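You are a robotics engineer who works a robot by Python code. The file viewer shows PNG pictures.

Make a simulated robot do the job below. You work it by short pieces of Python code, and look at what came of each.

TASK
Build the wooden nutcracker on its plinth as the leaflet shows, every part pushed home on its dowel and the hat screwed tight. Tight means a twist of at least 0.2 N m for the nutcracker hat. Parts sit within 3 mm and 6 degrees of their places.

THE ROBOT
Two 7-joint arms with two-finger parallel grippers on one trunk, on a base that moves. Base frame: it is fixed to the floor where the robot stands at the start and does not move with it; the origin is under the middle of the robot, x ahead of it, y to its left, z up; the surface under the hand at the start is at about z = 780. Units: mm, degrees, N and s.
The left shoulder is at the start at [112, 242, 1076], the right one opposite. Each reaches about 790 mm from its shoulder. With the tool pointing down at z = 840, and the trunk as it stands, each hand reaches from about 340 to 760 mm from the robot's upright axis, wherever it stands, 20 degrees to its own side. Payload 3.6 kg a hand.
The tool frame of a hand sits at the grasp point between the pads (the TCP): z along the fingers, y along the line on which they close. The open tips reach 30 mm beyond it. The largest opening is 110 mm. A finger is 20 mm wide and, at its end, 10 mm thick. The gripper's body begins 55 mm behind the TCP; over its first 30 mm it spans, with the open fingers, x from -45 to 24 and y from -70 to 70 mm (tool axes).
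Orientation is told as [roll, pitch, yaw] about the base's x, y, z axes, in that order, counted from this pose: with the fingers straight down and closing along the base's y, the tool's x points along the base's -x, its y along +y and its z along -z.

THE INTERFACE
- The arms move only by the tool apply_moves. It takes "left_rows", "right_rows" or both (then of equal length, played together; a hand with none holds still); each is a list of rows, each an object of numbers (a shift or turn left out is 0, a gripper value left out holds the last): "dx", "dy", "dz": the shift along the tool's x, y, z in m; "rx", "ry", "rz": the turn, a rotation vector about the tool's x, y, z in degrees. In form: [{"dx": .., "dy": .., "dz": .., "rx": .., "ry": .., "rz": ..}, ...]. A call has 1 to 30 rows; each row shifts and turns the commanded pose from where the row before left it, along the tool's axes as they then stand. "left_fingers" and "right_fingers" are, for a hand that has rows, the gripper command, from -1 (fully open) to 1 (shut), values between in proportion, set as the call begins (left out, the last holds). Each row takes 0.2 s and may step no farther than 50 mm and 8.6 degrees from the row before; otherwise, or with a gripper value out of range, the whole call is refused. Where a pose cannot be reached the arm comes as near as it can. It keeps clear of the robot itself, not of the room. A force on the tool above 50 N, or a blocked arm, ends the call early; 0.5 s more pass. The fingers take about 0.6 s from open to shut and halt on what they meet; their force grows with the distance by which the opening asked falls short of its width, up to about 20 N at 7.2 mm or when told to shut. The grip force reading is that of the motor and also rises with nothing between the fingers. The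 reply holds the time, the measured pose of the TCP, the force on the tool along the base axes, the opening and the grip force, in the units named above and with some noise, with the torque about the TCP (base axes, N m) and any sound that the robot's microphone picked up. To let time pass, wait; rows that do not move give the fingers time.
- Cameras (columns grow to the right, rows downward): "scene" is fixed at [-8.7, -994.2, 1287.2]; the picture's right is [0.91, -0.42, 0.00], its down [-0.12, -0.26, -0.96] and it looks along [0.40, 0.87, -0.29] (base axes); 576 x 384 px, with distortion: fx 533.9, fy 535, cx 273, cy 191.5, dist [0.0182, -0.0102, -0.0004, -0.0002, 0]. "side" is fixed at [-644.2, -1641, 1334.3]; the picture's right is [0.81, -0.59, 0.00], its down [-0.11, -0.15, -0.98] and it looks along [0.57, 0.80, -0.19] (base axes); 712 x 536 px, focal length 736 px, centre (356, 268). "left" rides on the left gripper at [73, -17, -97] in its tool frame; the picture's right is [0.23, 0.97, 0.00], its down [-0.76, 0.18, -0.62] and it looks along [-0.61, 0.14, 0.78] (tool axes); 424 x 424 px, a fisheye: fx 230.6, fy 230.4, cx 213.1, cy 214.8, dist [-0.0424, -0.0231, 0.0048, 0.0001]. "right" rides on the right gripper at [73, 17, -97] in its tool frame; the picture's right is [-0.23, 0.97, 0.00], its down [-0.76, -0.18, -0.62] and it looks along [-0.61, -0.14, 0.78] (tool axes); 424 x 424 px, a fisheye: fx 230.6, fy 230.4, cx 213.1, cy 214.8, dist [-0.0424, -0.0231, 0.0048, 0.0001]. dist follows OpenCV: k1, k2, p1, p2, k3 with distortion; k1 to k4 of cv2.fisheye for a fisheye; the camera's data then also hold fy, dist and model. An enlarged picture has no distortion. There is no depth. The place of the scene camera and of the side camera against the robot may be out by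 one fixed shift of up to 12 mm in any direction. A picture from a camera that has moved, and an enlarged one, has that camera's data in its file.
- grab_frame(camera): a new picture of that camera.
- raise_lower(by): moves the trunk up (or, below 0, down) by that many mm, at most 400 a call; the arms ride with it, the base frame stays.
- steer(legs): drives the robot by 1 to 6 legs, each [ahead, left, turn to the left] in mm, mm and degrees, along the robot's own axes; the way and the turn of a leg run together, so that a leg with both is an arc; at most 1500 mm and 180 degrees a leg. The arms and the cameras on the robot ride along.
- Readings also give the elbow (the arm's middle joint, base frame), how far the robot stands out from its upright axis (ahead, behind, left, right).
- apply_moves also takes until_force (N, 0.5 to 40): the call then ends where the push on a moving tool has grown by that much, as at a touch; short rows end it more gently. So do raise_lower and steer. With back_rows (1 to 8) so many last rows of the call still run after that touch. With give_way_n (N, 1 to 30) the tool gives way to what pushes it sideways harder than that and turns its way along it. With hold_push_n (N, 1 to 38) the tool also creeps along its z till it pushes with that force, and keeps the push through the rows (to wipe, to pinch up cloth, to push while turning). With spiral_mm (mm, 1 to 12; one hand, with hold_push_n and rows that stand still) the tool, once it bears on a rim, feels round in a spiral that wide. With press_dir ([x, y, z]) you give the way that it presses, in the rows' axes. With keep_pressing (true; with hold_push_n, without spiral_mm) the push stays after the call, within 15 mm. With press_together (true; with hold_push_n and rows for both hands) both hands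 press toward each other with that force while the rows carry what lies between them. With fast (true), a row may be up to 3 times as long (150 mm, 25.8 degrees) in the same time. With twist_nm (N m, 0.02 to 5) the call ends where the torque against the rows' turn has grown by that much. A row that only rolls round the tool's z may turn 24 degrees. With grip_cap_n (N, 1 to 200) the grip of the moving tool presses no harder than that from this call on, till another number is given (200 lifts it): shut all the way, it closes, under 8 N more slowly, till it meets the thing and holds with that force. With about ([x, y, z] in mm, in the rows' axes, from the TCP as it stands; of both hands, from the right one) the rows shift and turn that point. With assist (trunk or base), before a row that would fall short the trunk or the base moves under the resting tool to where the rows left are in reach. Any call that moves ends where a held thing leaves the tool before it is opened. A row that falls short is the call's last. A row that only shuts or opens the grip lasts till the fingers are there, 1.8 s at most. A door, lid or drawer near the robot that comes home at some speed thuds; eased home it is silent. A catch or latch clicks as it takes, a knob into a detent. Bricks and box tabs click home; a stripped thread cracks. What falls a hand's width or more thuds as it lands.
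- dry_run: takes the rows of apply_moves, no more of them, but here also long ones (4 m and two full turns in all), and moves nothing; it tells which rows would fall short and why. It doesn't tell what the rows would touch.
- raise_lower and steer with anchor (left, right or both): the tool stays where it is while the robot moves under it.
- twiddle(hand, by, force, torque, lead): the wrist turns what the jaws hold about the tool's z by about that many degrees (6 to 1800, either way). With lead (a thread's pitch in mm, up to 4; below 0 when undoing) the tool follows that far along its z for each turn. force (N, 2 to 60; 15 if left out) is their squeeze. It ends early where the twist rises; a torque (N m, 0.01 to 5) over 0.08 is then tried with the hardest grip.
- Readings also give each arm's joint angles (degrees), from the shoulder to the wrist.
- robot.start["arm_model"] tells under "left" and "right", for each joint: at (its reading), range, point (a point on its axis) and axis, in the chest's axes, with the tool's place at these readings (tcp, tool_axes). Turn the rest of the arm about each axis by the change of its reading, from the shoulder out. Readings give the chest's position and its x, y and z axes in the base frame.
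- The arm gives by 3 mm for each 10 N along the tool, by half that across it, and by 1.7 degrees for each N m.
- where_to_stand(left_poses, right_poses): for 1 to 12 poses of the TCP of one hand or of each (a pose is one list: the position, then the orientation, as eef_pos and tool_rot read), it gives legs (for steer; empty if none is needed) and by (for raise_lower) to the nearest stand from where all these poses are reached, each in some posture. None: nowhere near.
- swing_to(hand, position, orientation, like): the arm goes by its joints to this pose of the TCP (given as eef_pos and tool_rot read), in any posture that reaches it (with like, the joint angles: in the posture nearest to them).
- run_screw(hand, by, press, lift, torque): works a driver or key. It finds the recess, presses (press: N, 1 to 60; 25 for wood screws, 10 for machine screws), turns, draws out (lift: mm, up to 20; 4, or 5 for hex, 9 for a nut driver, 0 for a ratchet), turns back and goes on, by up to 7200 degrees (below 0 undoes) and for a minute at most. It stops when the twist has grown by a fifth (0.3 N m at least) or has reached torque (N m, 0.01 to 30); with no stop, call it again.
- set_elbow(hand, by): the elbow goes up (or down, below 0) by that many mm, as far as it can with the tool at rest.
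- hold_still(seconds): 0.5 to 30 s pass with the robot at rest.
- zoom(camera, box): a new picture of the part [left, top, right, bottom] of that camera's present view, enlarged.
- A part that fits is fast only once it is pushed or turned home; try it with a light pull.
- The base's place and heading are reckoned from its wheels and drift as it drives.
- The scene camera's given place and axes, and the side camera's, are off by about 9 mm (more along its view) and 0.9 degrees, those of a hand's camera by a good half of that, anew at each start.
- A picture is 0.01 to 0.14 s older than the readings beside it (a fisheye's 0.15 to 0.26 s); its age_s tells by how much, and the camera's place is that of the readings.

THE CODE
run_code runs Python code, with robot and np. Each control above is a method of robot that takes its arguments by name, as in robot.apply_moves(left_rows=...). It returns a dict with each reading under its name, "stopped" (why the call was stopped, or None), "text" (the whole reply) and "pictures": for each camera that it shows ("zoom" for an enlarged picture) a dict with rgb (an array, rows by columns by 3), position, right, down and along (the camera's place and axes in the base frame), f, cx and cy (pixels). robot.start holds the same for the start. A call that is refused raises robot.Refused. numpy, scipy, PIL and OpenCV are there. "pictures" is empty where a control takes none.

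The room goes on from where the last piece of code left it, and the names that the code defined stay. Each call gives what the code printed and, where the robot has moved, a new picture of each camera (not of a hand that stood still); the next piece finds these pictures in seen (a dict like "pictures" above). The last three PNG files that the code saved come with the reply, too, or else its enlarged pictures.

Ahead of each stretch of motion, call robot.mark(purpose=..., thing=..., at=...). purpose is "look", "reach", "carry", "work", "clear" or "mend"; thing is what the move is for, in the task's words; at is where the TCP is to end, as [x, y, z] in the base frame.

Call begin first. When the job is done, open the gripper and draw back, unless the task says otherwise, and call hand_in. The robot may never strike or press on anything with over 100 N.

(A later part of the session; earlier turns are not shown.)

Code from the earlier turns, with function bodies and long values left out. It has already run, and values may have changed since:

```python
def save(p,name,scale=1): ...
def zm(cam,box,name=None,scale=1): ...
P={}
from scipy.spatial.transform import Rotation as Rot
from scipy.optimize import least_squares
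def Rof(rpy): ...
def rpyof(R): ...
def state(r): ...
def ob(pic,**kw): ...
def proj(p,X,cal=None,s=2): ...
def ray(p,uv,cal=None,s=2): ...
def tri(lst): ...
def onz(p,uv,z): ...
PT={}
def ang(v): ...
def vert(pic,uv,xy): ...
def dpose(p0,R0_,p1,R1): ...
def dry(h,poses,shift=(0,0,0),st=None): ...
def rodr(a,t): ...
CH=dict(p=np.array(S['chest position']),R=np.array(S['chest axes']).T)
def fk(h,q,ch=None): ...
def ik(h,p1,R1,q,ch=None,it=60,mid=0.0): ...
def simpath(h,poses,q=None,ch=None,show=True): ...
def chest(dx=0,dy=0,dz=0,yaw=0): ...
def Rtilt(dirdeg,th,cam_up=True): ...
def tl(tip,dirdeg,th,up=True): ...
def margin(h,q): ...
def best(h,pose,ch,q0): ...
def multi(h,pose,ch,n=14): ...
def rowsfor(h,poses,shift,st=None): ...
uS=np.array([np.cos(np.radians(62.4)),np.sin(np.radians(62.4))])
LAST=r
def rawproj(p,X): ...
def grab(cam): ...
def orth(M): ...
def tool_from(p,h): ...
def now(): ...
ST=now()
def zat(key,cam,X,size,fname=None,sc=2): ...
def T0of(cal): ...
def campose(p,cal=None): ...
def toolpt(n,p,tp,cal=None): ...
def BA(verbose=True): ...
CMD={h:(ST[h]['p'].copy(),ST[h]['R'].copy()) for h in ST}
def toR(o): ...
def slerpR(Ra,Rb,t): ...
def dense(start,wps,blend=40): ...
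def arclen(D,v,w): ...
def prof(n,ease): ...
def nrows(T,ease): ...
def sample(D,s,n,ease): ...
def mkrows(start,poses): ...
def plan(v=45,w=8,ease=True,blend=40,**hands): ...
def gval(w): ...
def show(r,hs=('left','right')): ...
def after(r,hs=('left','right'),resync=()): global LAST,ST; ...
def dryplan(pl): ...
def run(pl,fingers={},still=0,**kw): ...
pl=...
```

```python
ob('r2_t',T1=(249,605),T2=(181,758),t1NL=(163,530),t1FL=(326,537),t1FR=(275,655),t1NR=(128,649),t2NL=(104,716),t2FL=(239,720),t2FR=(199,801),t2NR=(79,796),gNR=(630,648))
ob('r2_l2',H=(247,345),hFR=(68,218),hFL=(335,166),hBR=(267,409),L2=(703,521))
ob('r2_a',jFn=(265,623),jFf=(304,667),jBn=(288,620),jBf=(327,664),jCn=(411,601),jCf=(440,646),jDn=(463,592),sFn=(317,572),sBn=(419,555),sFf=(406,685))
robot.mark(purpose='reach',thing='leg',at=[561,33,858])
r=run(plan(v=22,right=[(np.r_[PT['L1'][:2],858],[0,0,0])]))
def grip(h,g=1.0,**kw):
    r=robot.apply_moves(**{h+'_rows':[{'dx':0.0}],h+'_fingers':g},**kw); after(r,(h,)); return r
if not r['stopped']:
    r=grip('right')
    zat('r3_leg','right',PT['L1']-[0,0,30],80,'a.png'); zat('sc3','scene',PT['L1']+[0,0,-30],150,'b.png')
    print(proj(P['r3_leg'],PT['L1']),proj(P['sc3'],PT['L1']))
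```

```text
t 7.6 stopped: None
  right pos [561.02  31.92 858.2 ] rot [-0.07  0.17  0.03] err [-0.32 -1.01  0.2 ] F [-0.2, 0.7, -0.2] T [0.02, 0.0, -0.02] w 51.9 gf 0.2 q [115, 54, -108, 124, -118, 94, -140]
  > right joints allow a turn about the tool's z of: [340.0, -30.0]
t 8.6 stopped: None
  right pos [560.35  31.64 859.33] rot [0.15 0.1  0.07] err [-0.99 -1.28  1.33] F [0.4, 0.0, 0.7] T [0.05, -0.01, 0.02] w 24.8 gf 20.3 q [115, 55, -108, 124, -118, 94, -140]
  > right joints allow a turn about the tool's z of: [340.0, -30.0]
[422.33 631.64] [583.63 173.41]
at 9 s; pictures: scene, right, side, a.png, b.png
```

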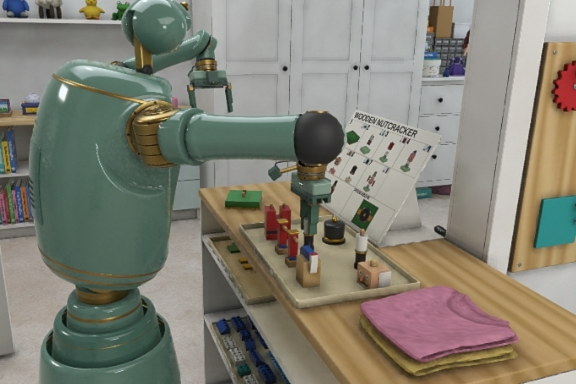

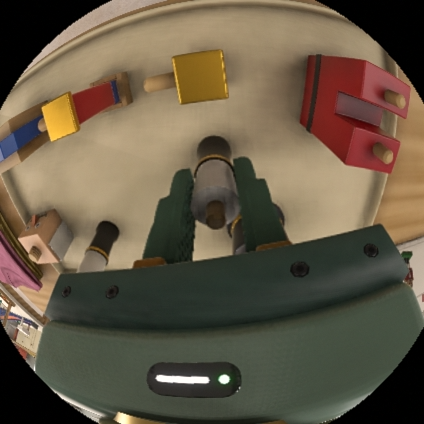

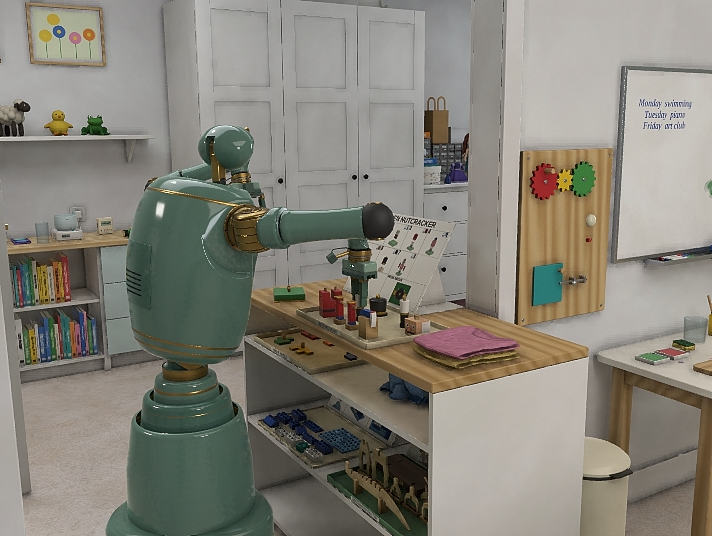

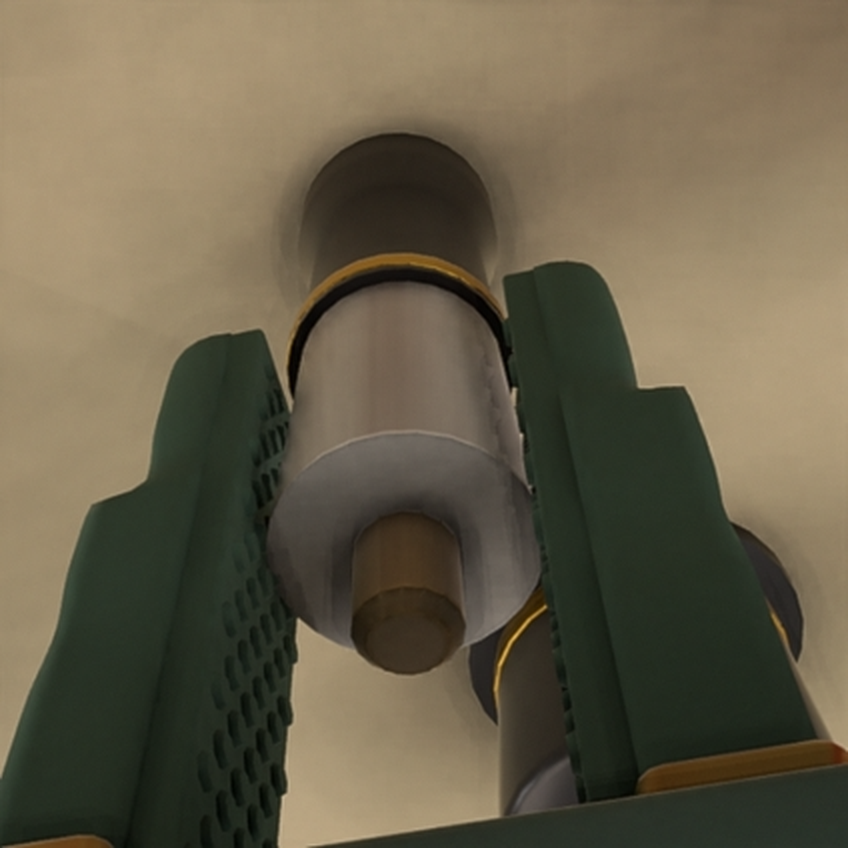

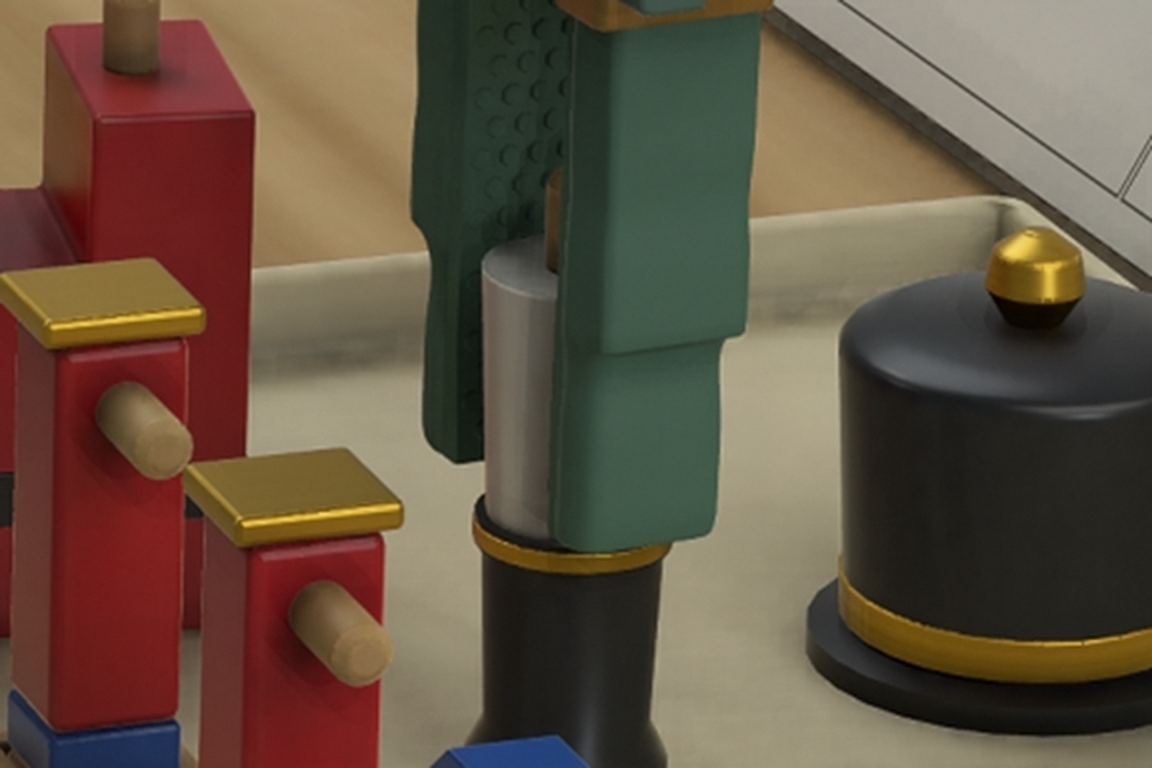

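```python
def intool(X,h='right'): return ST[h]['R'].T@(np.array(X)-ST[h]['p'])
print('dowel top in tool',intool(onz('r3_leg',(408,640),PT['L1'][2])))
A=PT['dA'].copy()
pl=plan(right=[(np.r_[PT['L1'][:2],985],[0,0,0],50),(np.r_[A[:2],985],[0,0,-27.6],70),(np.r_[A[:2],907],[0,0,-27.6])])
print(len(pl['right']),dryplan(pl))
robot.mark(purpose='carry',thing='leg',at=[543,401,881])
r=run(pl)
zat('r4','right',A+[0,0,20],70,'a.png'); zat('l4','left',A+[0,5,15],90,'b.png'); zat('sc4','scene',A+[0,0,15],130,'c.png')
for k in('r4','l4','sc4'): print(k,proj(P[k],[PT['dA'],PT['dB']]).tolist())
```

```text
dowel top in tool [ -1.6   -0.09 -12.57]
14 every row is in reach
t 12.2 stopped: None
  right pos [544.21 401.52 907.77] rot [ -0.08   0.28 -27.22] err [0.76 0.25 0.77] F [0.2, -0.2, 1.0] T [-0.03, -0.02, -0.01] w 24.7 gf 19.6 q [115, -13, -97, 80, -109, 100, -92]
  > right joints allow a turn about the tool's z of: [290.0, -80.0]
r4 [[425.93092676238194, 373.7057999783882], [737.9213608028385, 303.3389103826895]]
l4 [[431.042373484985, 371.46837424609254], [570.4325576154406, 272.30162858363747]]
sc4 [[575.4048475405319, 507.5883072210667], [602.3111587830181, 432.4521968155227]]
at 12 s; pictures: scene, right, side, a.png, b.png, c.png
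```

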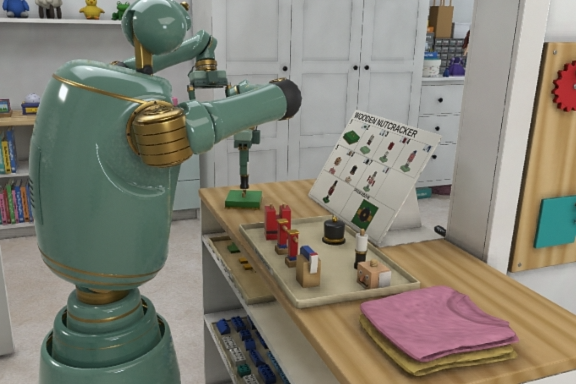

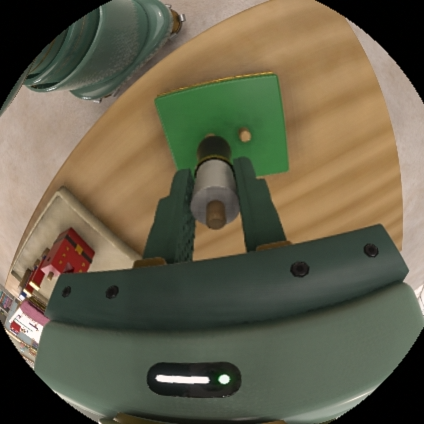

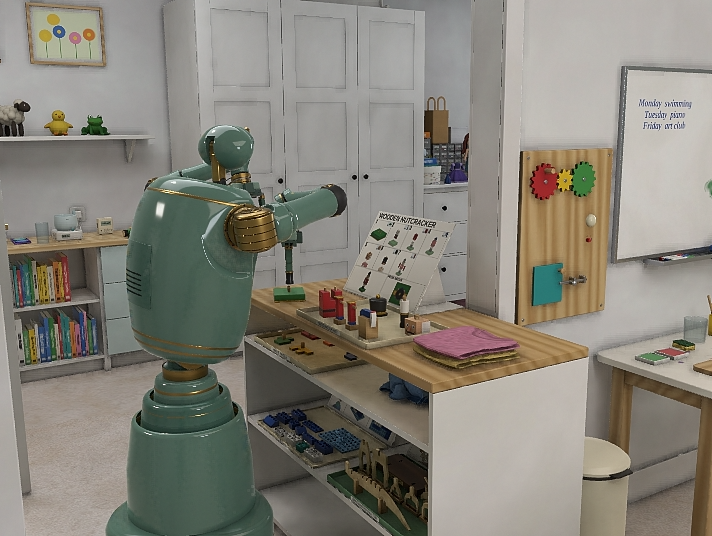

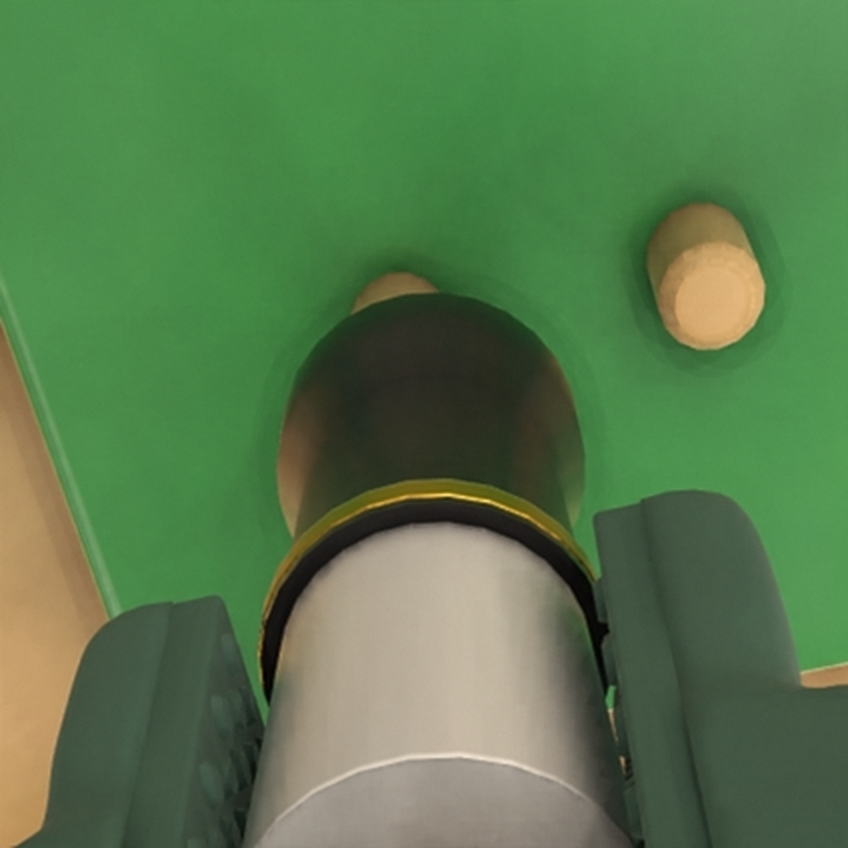

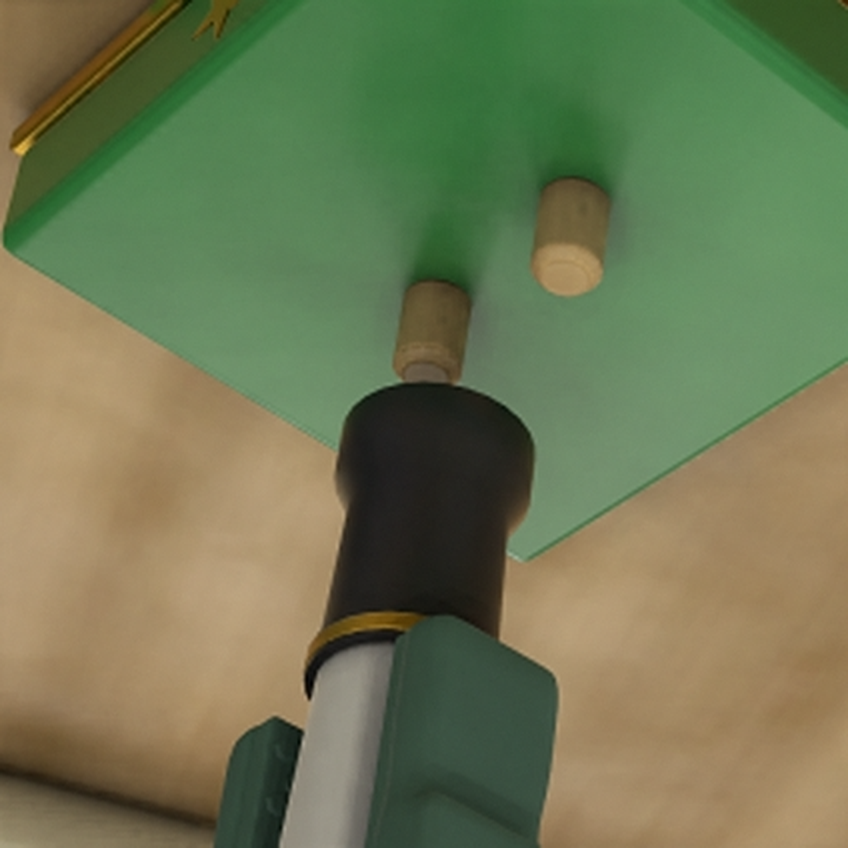

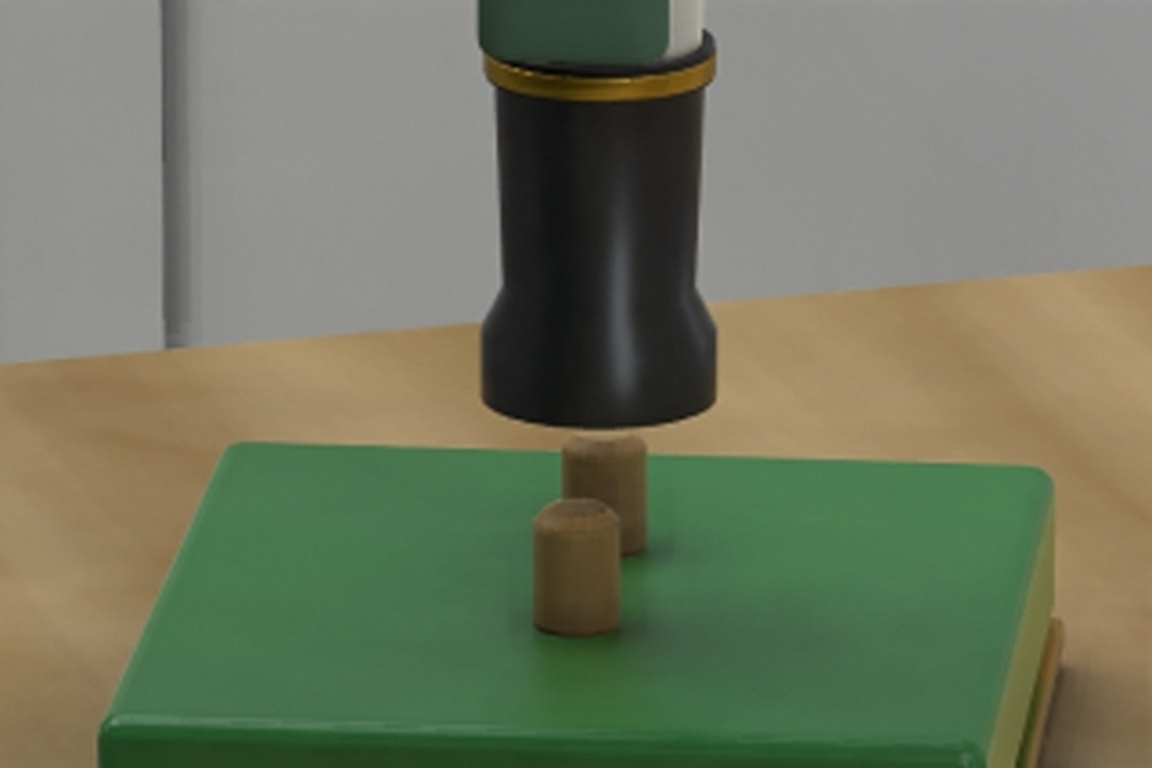

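```python
def azim(pic,*uvs):
    ds=[ray(P[pic],uv)[1] for uv in uvs]; ds=[d[:2]/np.linalg.norm(d[:2]) for d in ds]; d=np.mean(ds,0); return campose(P[pic])[0][:2],d/np.linalg.norm(d)
def latoff(pic,part,target,near):
    o,d1=azim(pic,*part); _,d2=azim(pic,*target); D=np.linalg.norm(np.array(near[:2])-o); n=np.array([-d2[1],d2[0]])
    return n,float(D*(d1@n))
def fitc(pic,uvs,z,r=None):
    X=np.array([onz(pic,uv,z)[:2] for uv in uvs]); c0=X.mean(0)
    if r is None:
        s=least_squares(lambda c:np.linalg.norm(X-c[:2],axis=1)-c[2],np.r_[c0,10]); return s.x
    o=campose(P[pic])[0][:2]; d=(c0-o)/np.linalg.norm(c0-o)
    s=least_squares(lambda c:np.linalg.norm(X-c,axis=1)-r,c0+d*r*0.6); return s.x,s.fun
def solve(lst):
    N=np.array([n for n,v in lst]); v=np.array([v for n,v in lst]); x=np.linalg.lstsq(N,v,rcond=None)[0]; return x,N@x-v
m1=latoff('sc4',[(481,370),(717,370)],[(533,570),(620,570)],A)
m2=latoff('l4',[(339,445),(535,452)],[(398,320),(468,325)],A)
dBr=onz('r4',(712,299),PT['dB'][2]); dAr=dBr-np.r_[30*uS,0]; print('dA by right cam',dAr,dAr-A)
foot=fitc('r4',[(300,368),(350,314),(425,292),(490,304),(545,344)],832.2,13); print(foot, foot[0]-dAr[:2])
print('foot z by scene',vert('sc4',(599,429),A[:2]+[2,-1]-13*azim('sc4',(599,429))[1]))
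o,d=azim('r4',(277,465),(584,455)); n=np.array([-d[1],d[0]]); m3=(n,float((o-dAr[:2])@n))
print(m1,m2,m3); print(solve([m1,m2,m3])); print(solve([m1,m3]))
print('top in tool', 'ring', fitc('r4',[(275,820),(350,772),(440,755),(520,768),(600,812)],907.8-0.7,13)[0]-ST['right']['p'][:2], 'foot',foot[0]-ST['right']['p'][:2])
```

```text
dA by right cam [541.53 399.59 818.91] [-1.93 -1.69 -0.14]
(array([544.28, 400.99]), array([ 0.08,  0.02, -0.1 , -0.05,  0.13])) [2.76 1.4 ]
foot z by scene (array([541.09, 388.02, 832.47]), array(-0.48))
(array([-0.93,  0.37]), -2.6085324037701123) (array([1.  , 0.09]), 3.3259071592029663) (array([0.64, 0.77]), 2.9384518715034935)
(array([3.24, 1.12]), array([ 0.01,  0.01, -0.  ]))
(array([3.25, 1.12]), array([-0.,  0.]))
top in tool ring [ 1.53 -1.19] foot [ 0.07 -0.53]
at 12 s; pictures: none, as the robot has not moved
```

```python
print('tilt scene',latoff('sc4',[(483,62),(716,62)],[(481,370),(717,370)],A),'left',latoff('l4',[(304,668),(304,668)],[(339,445),(339,445)],A))
p0,Rc=CMD['right']; corr=np.array([-3.24,-1.12,0])
robot.mark(purpose='carry',thing='leg',at=[540,400,881])
pl=plan(v=4,ease=False,blend=3,right=[(p0+corr+[0,0,-8],Rc),(p0+corr+[0,0,-30],Rc)])
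r=run(pl,until_force=6)
zat('r5','right',A+[0,0,20],70,'a.png'); zat('l5','left',A+[0,5,15],90,'b.png'); zat('sc5','scene',A+[0,0,15],130,'c.png')
```

```text
tilt scene (array([-0.93,  0.37]), -0.10515840899748707) left (array([1.  , 0.06]), 0.5040434054636705)
t 14.0 stopped: stopped in row 6 (right hand): the force on the tool changed by as much as was asked; the commanded pose now lies on the row's line, as far along as the tool got
  right pos [537.42 400.   896.09] rot [ -0.12   0.27 -27.78] err [-2.79 -0.16 19.09] F [-0.1, -0.3, -0.4] T [0.01, -0.01, -0.01] w 24.7 gf 19.7 q [114, -12, -97, 82, -110, 99, -90]
  > right joints allow a turn about the tool's z of: [280.0, -80.0]
  > stopped in row 6 (right hand): the force on the tool changed by as much as was asked; the commanded pose now lies on the row's line, as far along as the tool got
at 14 s; pictures: scene, right, side, a.png, b.png, c.png
```

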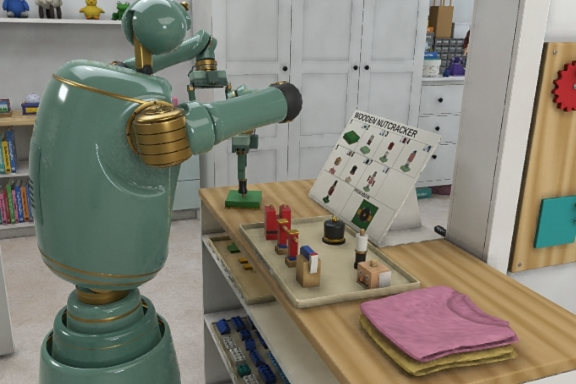

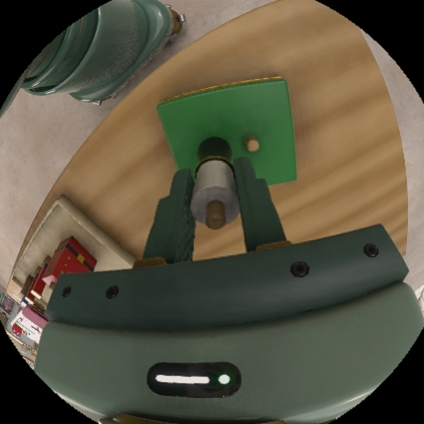

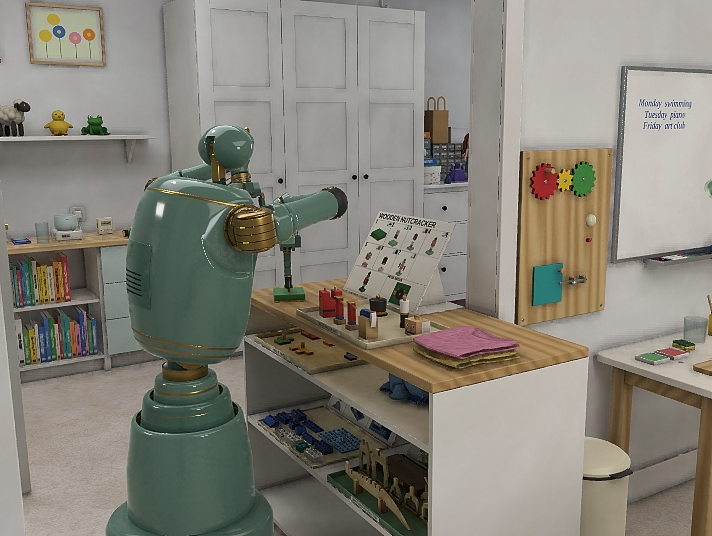

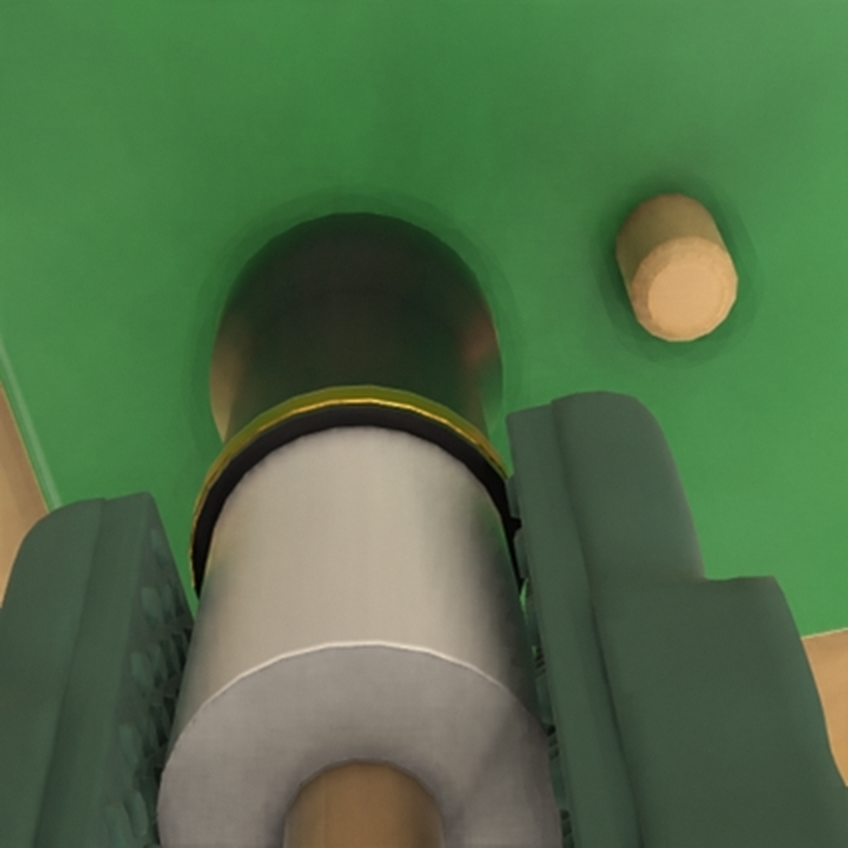

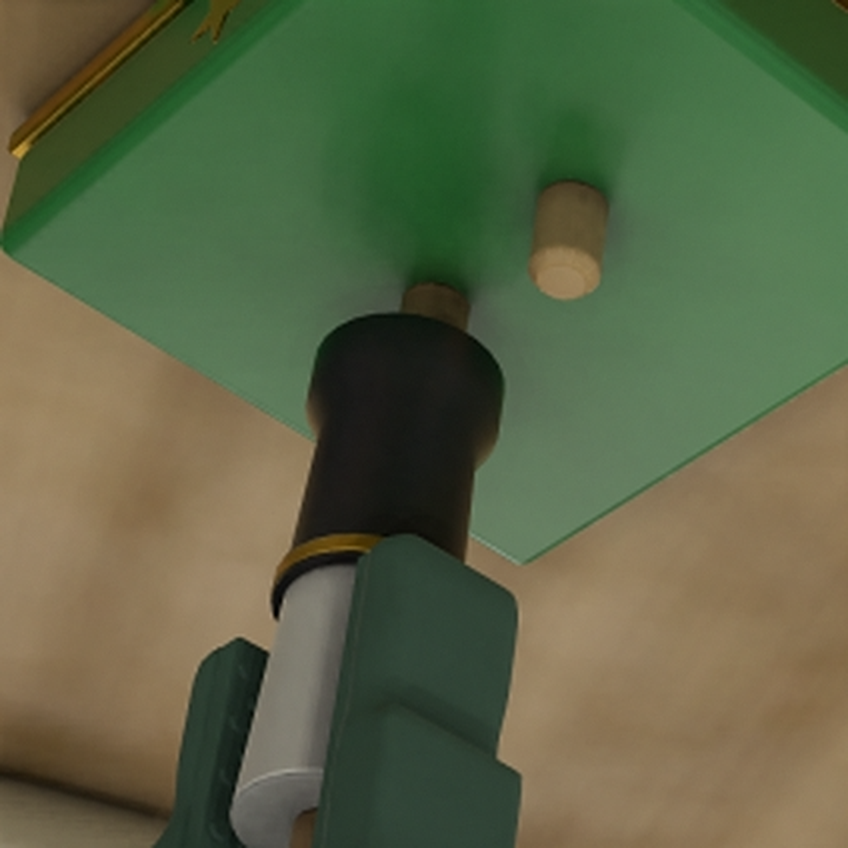

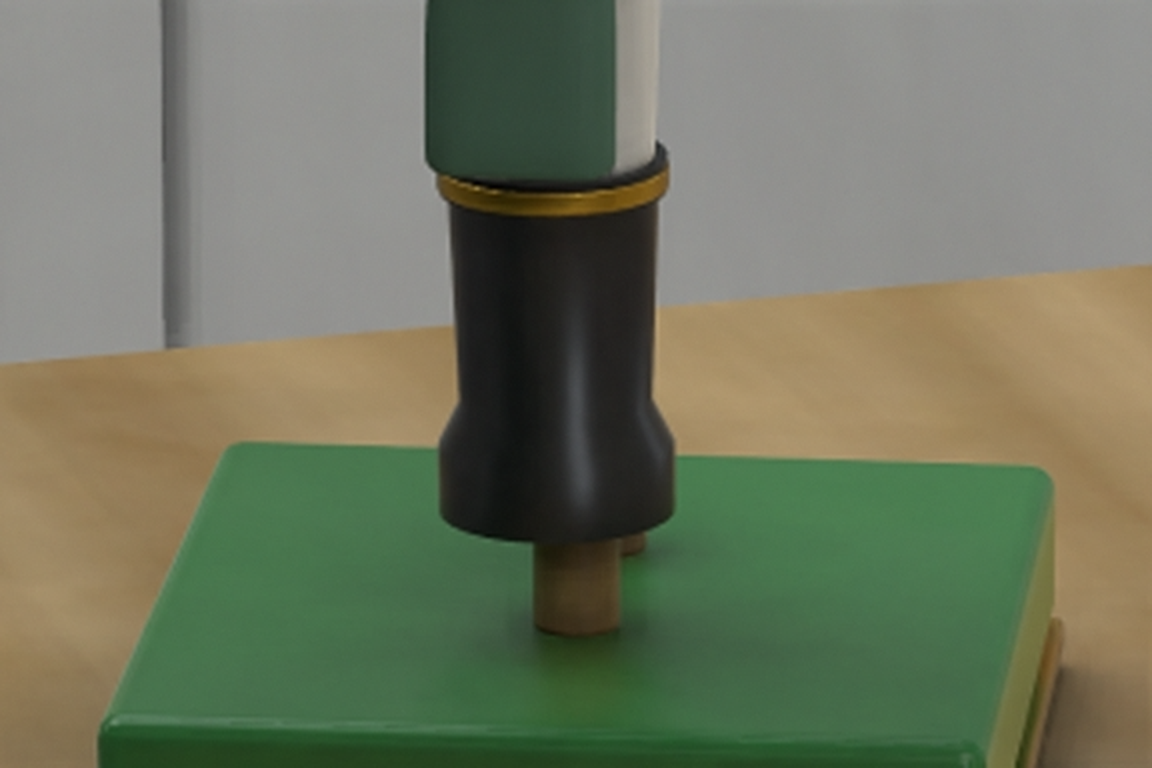

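```python
print(LAST['text'])
m1=latoff('sc5',[(440,480),(676,480)],[(533,570),(620,570)],A)
m2=latoff('l5',[(309,378),(504,385)],[(402,300),(470,303)],A)
dBr=onz('r5',(685,294),PT['dB'][2]); dAr=dBr-np.r_[30*uS,0]; print('dA by right cam',dAr,dAr-A)
foot=fitc('r5',[(235,282),(290,230),(355,212),(420,225),(470,264)],819.8,13); print(foot, foot[0]-dAr[:2])
print('foot z by scene',vert('sc5',(558,543),A[:2]+[-2,1]-13*azim('sc5',(558,543))[1]))
o,d=azim('r5',(210,380),(502,370)); n=np.array([-d[1],d[0]]); m3=(n,float((o-dAr[:2])@n))
print(m1,m2,m3); print(solve([m1,m2,m3])); print(solve([m1,m3]))
for k in('l2_pl','l4','l5'): print(k,P[k]['position'],P[k]['along']*1000,P[k]['f'],P[k]['cx'],P[k]['cy'])
print(onz('l2_pl',(499,415),819),onz('l4',(567,276),819),onz('l5',(565,279),819))
```

```text
time: 14.0
left_eef_pos: [531.4, 645.8, 1045.4]
left_tool_rot: [-0.1, -19.6, -85.9]
left_ft_force: [0.0, 0.5, 0.1]
left_ft_torque: [0.01, 0.01, 0.0]
left_grip_width: 110.4
left_finger_force: 0.0
left_joint angles: [166.1, 83.2, -128.0, 110.6, 163.1, -121.8, -12.3]
left_elbow: [274.2, 805.9, 1120.7]
right_eef_pos: [537.7, 399.5, 896.3]
right_tool_rot: [-0.1, 0.3, -27.7]
right_ft_force: [-0.1, -0.3, -0.4]
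right_ft_torque: [0.01, -0.01, -0.01]
right_grip_width: 24.7
right_finger_force: 19.7
right_joint angles: [113.5, -12.3, -97.4, 81.8, -110.1, 98.6, -89.6]
right_elbow: [526.9, 112.5, 1118.1]
right joints allow a turn about the tool's z of: [280.0, -80.0]
trunk travel left (down, up): [-197.0, 566.0]
robot x, y, heading: [119.4, 258.8, -0.1]
stands out: [485.0, 312.0, 614.0, 305.0]
chest position: [209.6, 260.6, 1083.8]
chest axes: [[0.9668, -0.0013, -0.2557], [0.0013, 1.0, -0.0002], [0.2557, -0.0002, 0.9668]]
stopped in row 6 (right hand): the force on the tool changed by as much as was asked; the commanded pose now lies on the row's line, as far along as the tool got
dA by right cam [541.32 399.13 818.91] [-2.13 -2.15 -0.14]
(array([538.75, 399.25]), array([ 0.18, -0.1 , -0.09, -0.  ,  0.15])) [-2.58  0.12]
foot z by scene (array([536.9 , 390.1 , 818.85]), array(-0.23))
(array([-0.93,  0.37]), 2.083853047996507) (array([1.  , 0.09]), -2.231173094004942) (array([0.64, 0.76]), -1.7617507700507786)
(array([-2.3 , -0.31]), array([-0.06, -0.09,  0.04]))
(array([-2.36, -0.31]), array([-0.,  0.]))
l2_pl [ 506.9  746.  1111.6] [ 200.6 -822.4 -532.3] 1379.4 324.4 463.7
l4 [ 507.   746.  1111.5] [ 200.5 -821.6 -533.6] 1581.7 372.4 427.1
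l5 [ 506.8  745.9 1111.7] [ 200.6 -821.5 -533.6] 1581.7 372.4 427.1
[557.47 428.03 819.  ] [557.04 427.01 819.  ] [556.81 426.07 819.  ]
at 14 s; pictures: none, as the robot has not moved
```

```python
def nudge(h,d,rot=None,n=2,still=1,**kw):
    p0,Rc=CMD[h]; R1=Rc if rot is None else Rot.from_rotvec(rot,degrees=True).as_matrix()@Rc
    pl={h:[(p0+np.array(d,float)*(i+1)/n,slerpR(Rc,R1,(i+1)/n)) for i in range(n)]}
    b=ST[h]['p'].copy(); r=run(pl,still=still,**kw); print('  moved',ST[h]['p']-b,'reading',r[h+'_eef_pos'],'chest',r['chest position']); return r
robot.mark(purpose='mend',thing='leg',at=[540,400,896])
r=nudge('right',[2.0,0.3,0.8])
zat('r6','right',A+[0,0,20],70,'a.png'); zat('l6','left',A+[0,5,15],90,'b.png'); zat('sc6','scene',A+[0,0,15],130,'c.png')
```

```text
t 14.7 stopped: None
  right pos [540.38 400.09 895.29] rot [ -0.04   0.25 -27.7 ] err [ 0.96 -0.21 -1.61] F [0.1, -0.5, -0.5] T [-0.01, 0.01, 0.0] w 24.7 gf 19.5 q [114, -12, -98, 81, -110, 99, -90]
  > right joints allow a turn about the tool's z of: [280.0, -80.0]
  moved [ 2.96  0.09 -0.81] reading [541.1, 400.0, 894.8] chest [209.8, 260.7, 1083.9]
at 15 s; pictures: scene, side, a.png, b.png, c.png
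```

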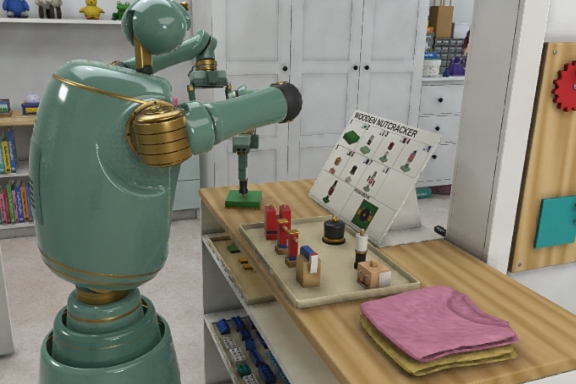

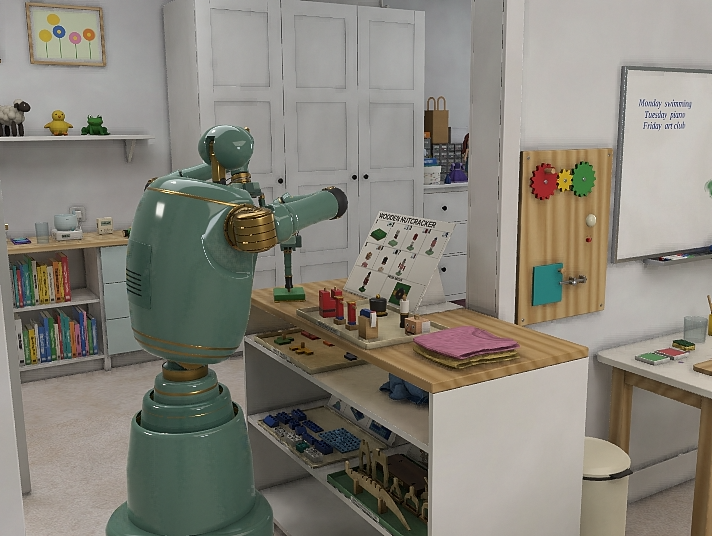

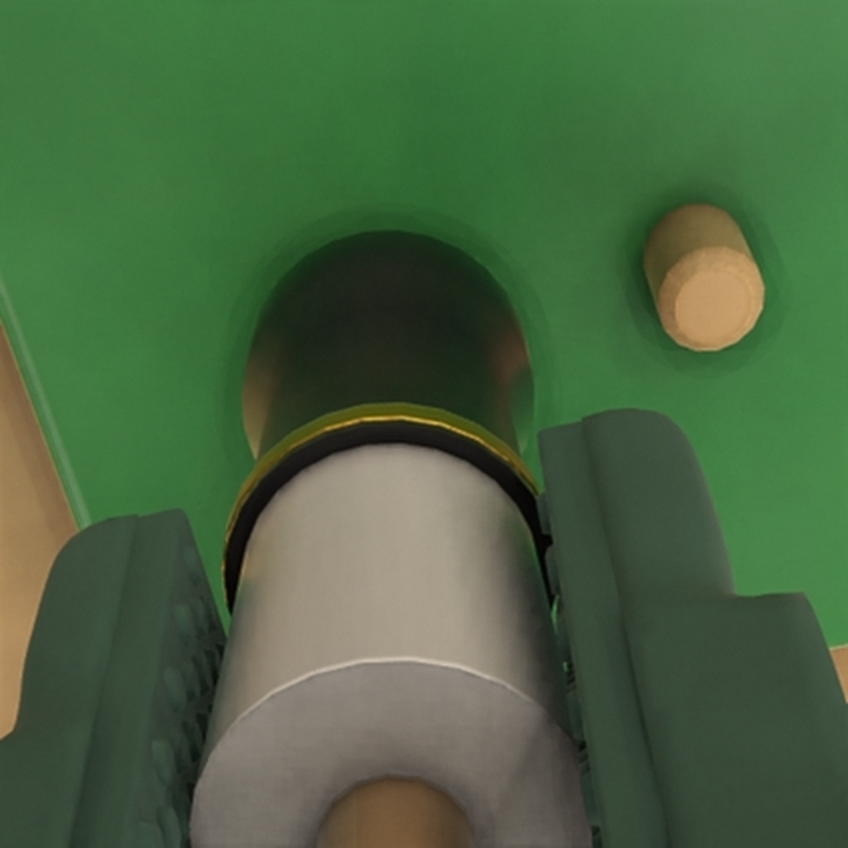

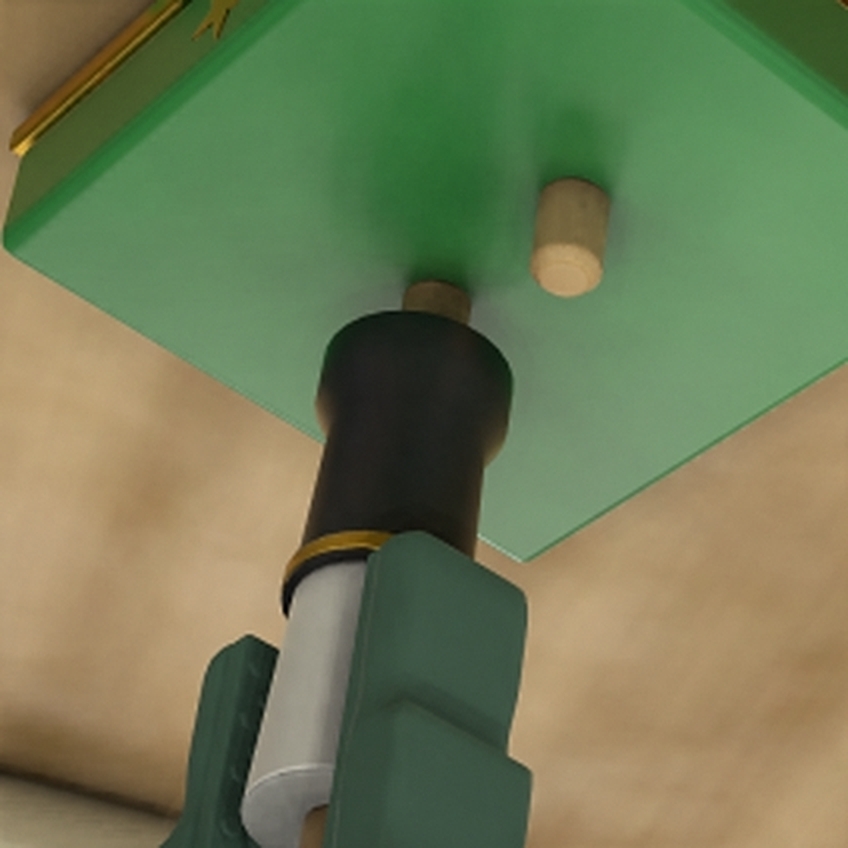

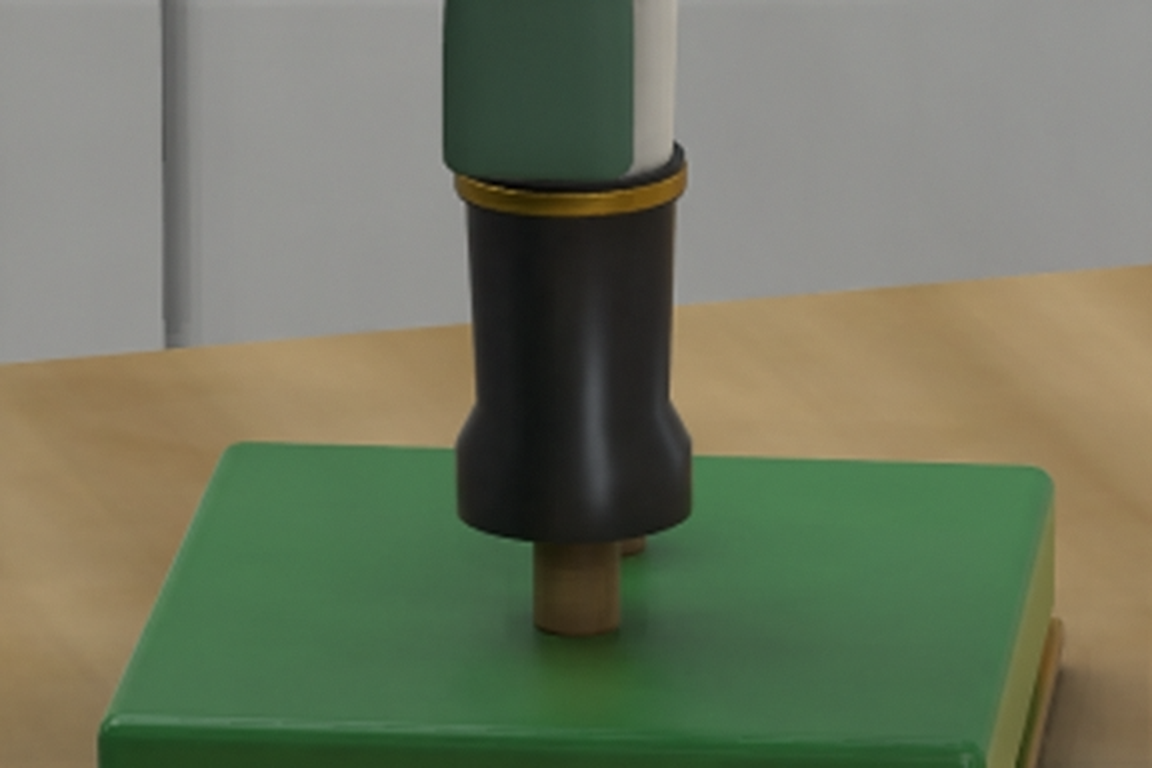

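```python
m1=latoff('sc6',[(457,480),(692,480)],[(533,570),(620,570)],A)
m2=latoff('l6',[(319,375),(513,382)],[(403,298),(471,301)],A)
dBr=onz('r6',(711,303),PT['dB'][2]); dAr=dBr-np.r_[30*uS,0]
o,d=azim('r6',(242,398),(534,388)); n=np.array([-d[1],d[0]]); m3=(n,float((o-dAr[:2])@n))
off,e=solve([m1,m2,m3]); print(off,e)
robot.mark(purpose='work',thing='leg',at=[540,400,881])
p0,Rc=CMD['right']; corr=np.r_[-off,0] if np.linalg.norm(off)>0.4 else np.zeros(3)
pl={'right':[(p0+corr+[0,0,-2.0*(i+0.3)],Rc) for i in range(11)]}
r=run(pl,until_force=12)
print(r['right_eef_pos'])
zat('l7','left',A+[0,5,15],90,'b.png'); zat('sc7','scene',A+[0,0,15],130,'c.png')
```

```text
[-0.77 -0.94] [ 0.17  0.23 -0.11]
t 17.6 stopped: stopped in row 11 (right hand): the force on the tool changed by as much as was asked; the commanded pose now lies on the row's line, as far along as the tool got
  right pos [542.12 399.5  881.7 ] rot [  0.03   0.31 -27.73] err [ 1.93 -1.74  5.4 ] F [-1.6, -0.6, 0.7] T [0.07, 0.02, -0.07] w 24.7 gf 20.0 q [112, -12, -99, 81, -111, 97, -89]
  > right joints allow a turn about the tool's z of: [280.0, -80.0]
  > heard: snap
  > stopped in row 11 (right hand): the force on the tool changed by as much as was asked; the commanded pose now lies on the row's line, as far along as the tool got
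[541.0, 400.6, 880.5]
at 18 s; pictures: scene, right, side, b.png, c.png
```

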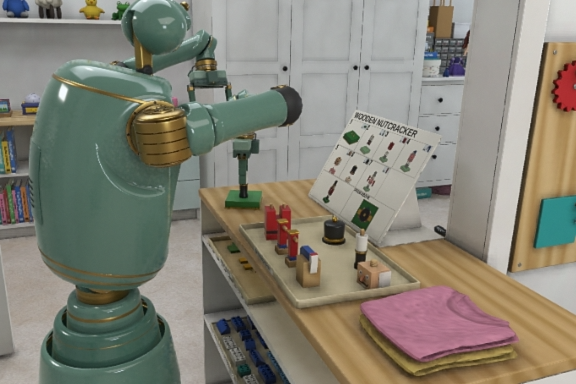

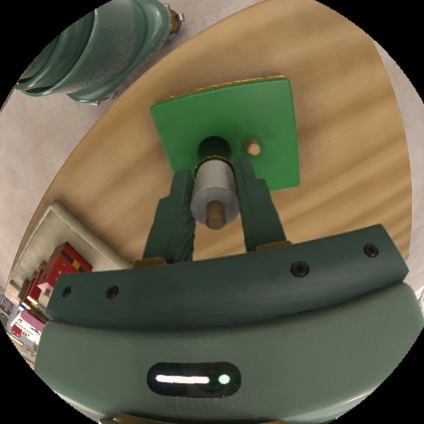

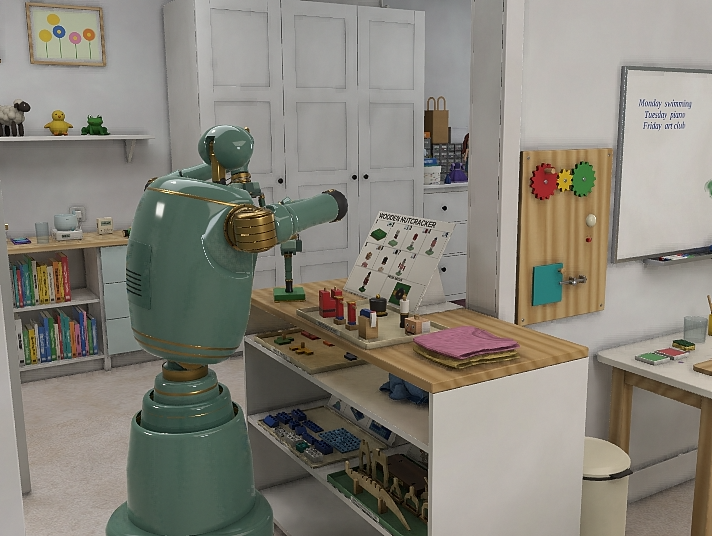

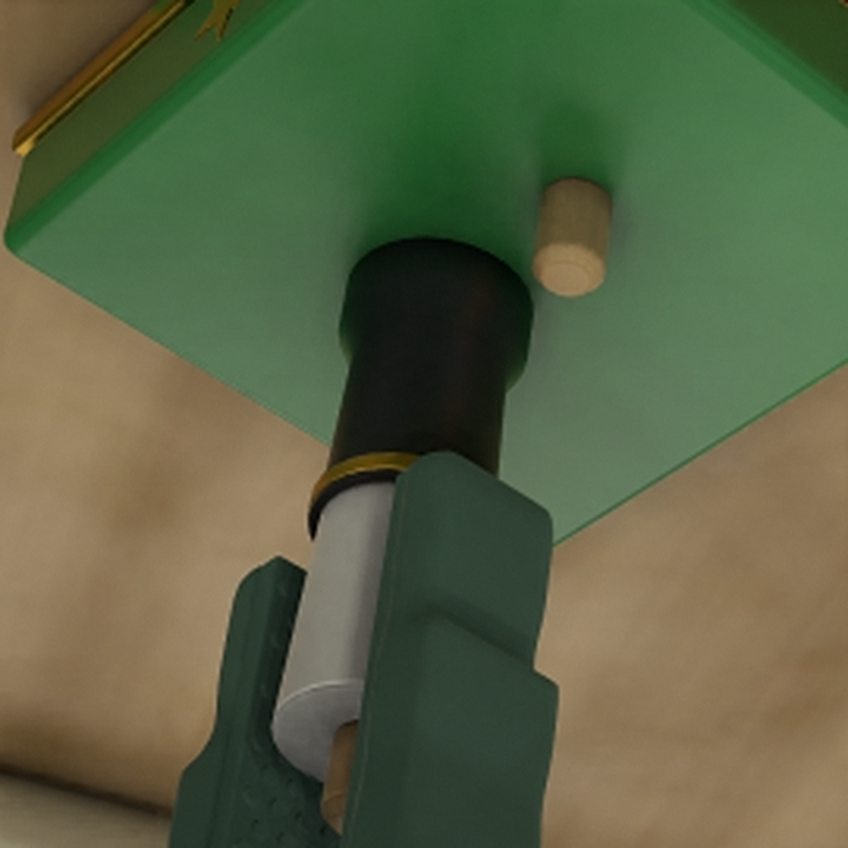

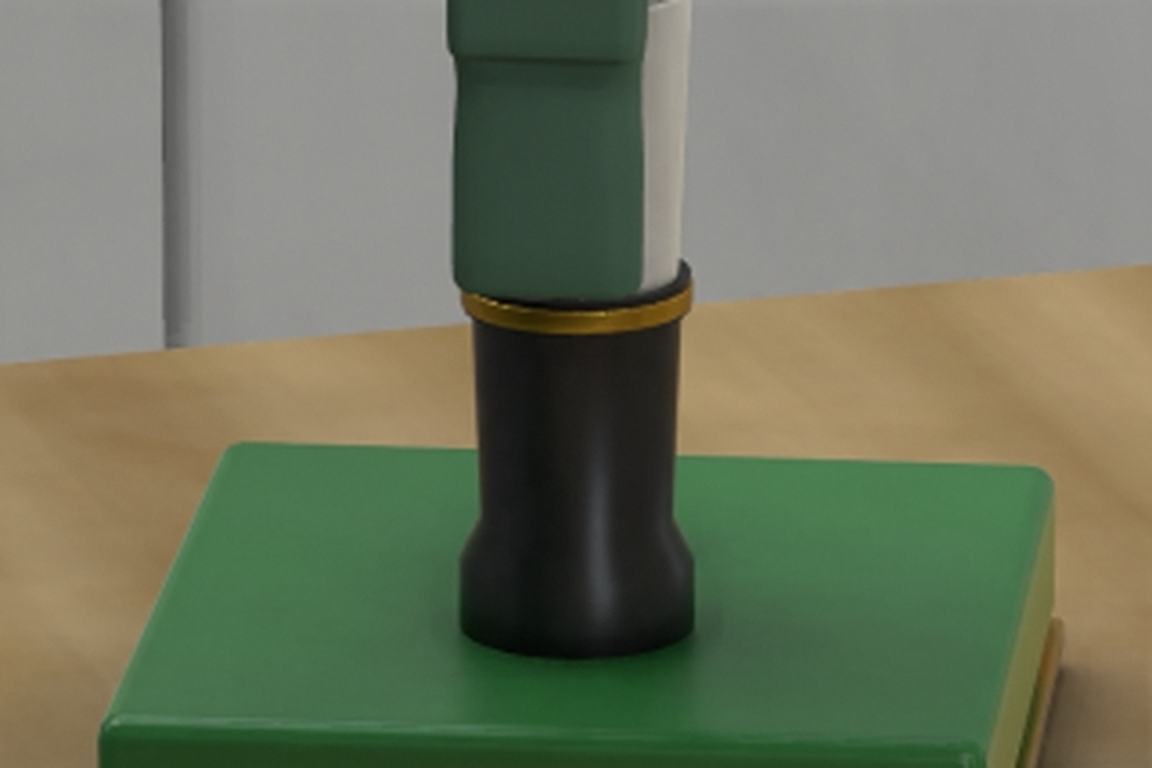

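```python
robot.mark(purpose='work',thing='leg',at=[541,400,883])
r=nudge('right',[0,0,1.6],n=1,still=3)
zat('sc8','scene',A+[0,0,-5],130,'c.png'); 
```

```text
t 18.5 stopped: None
  right pos [542.21 399.59 881.8 ] rot [ -0.01   0.32 -27.69] err [ 0.09  0.09 -1.5 ] F [-1.4, -1.0, -1.9] T [0.04, 0.03, -0.02] w 24.7 gf 20.1 q [112, -12, -99, 81, -111, 97, -90]
  > right joints allow a turn about the tool's z of: [280.0, -80.0]
  moved [0.09 0.09 0.1 ] reading [541.2, 400.6, 880.6] chest [209.7, 260.6, 1083.9]
at 19 s; pictures: scene, side, c.png
```

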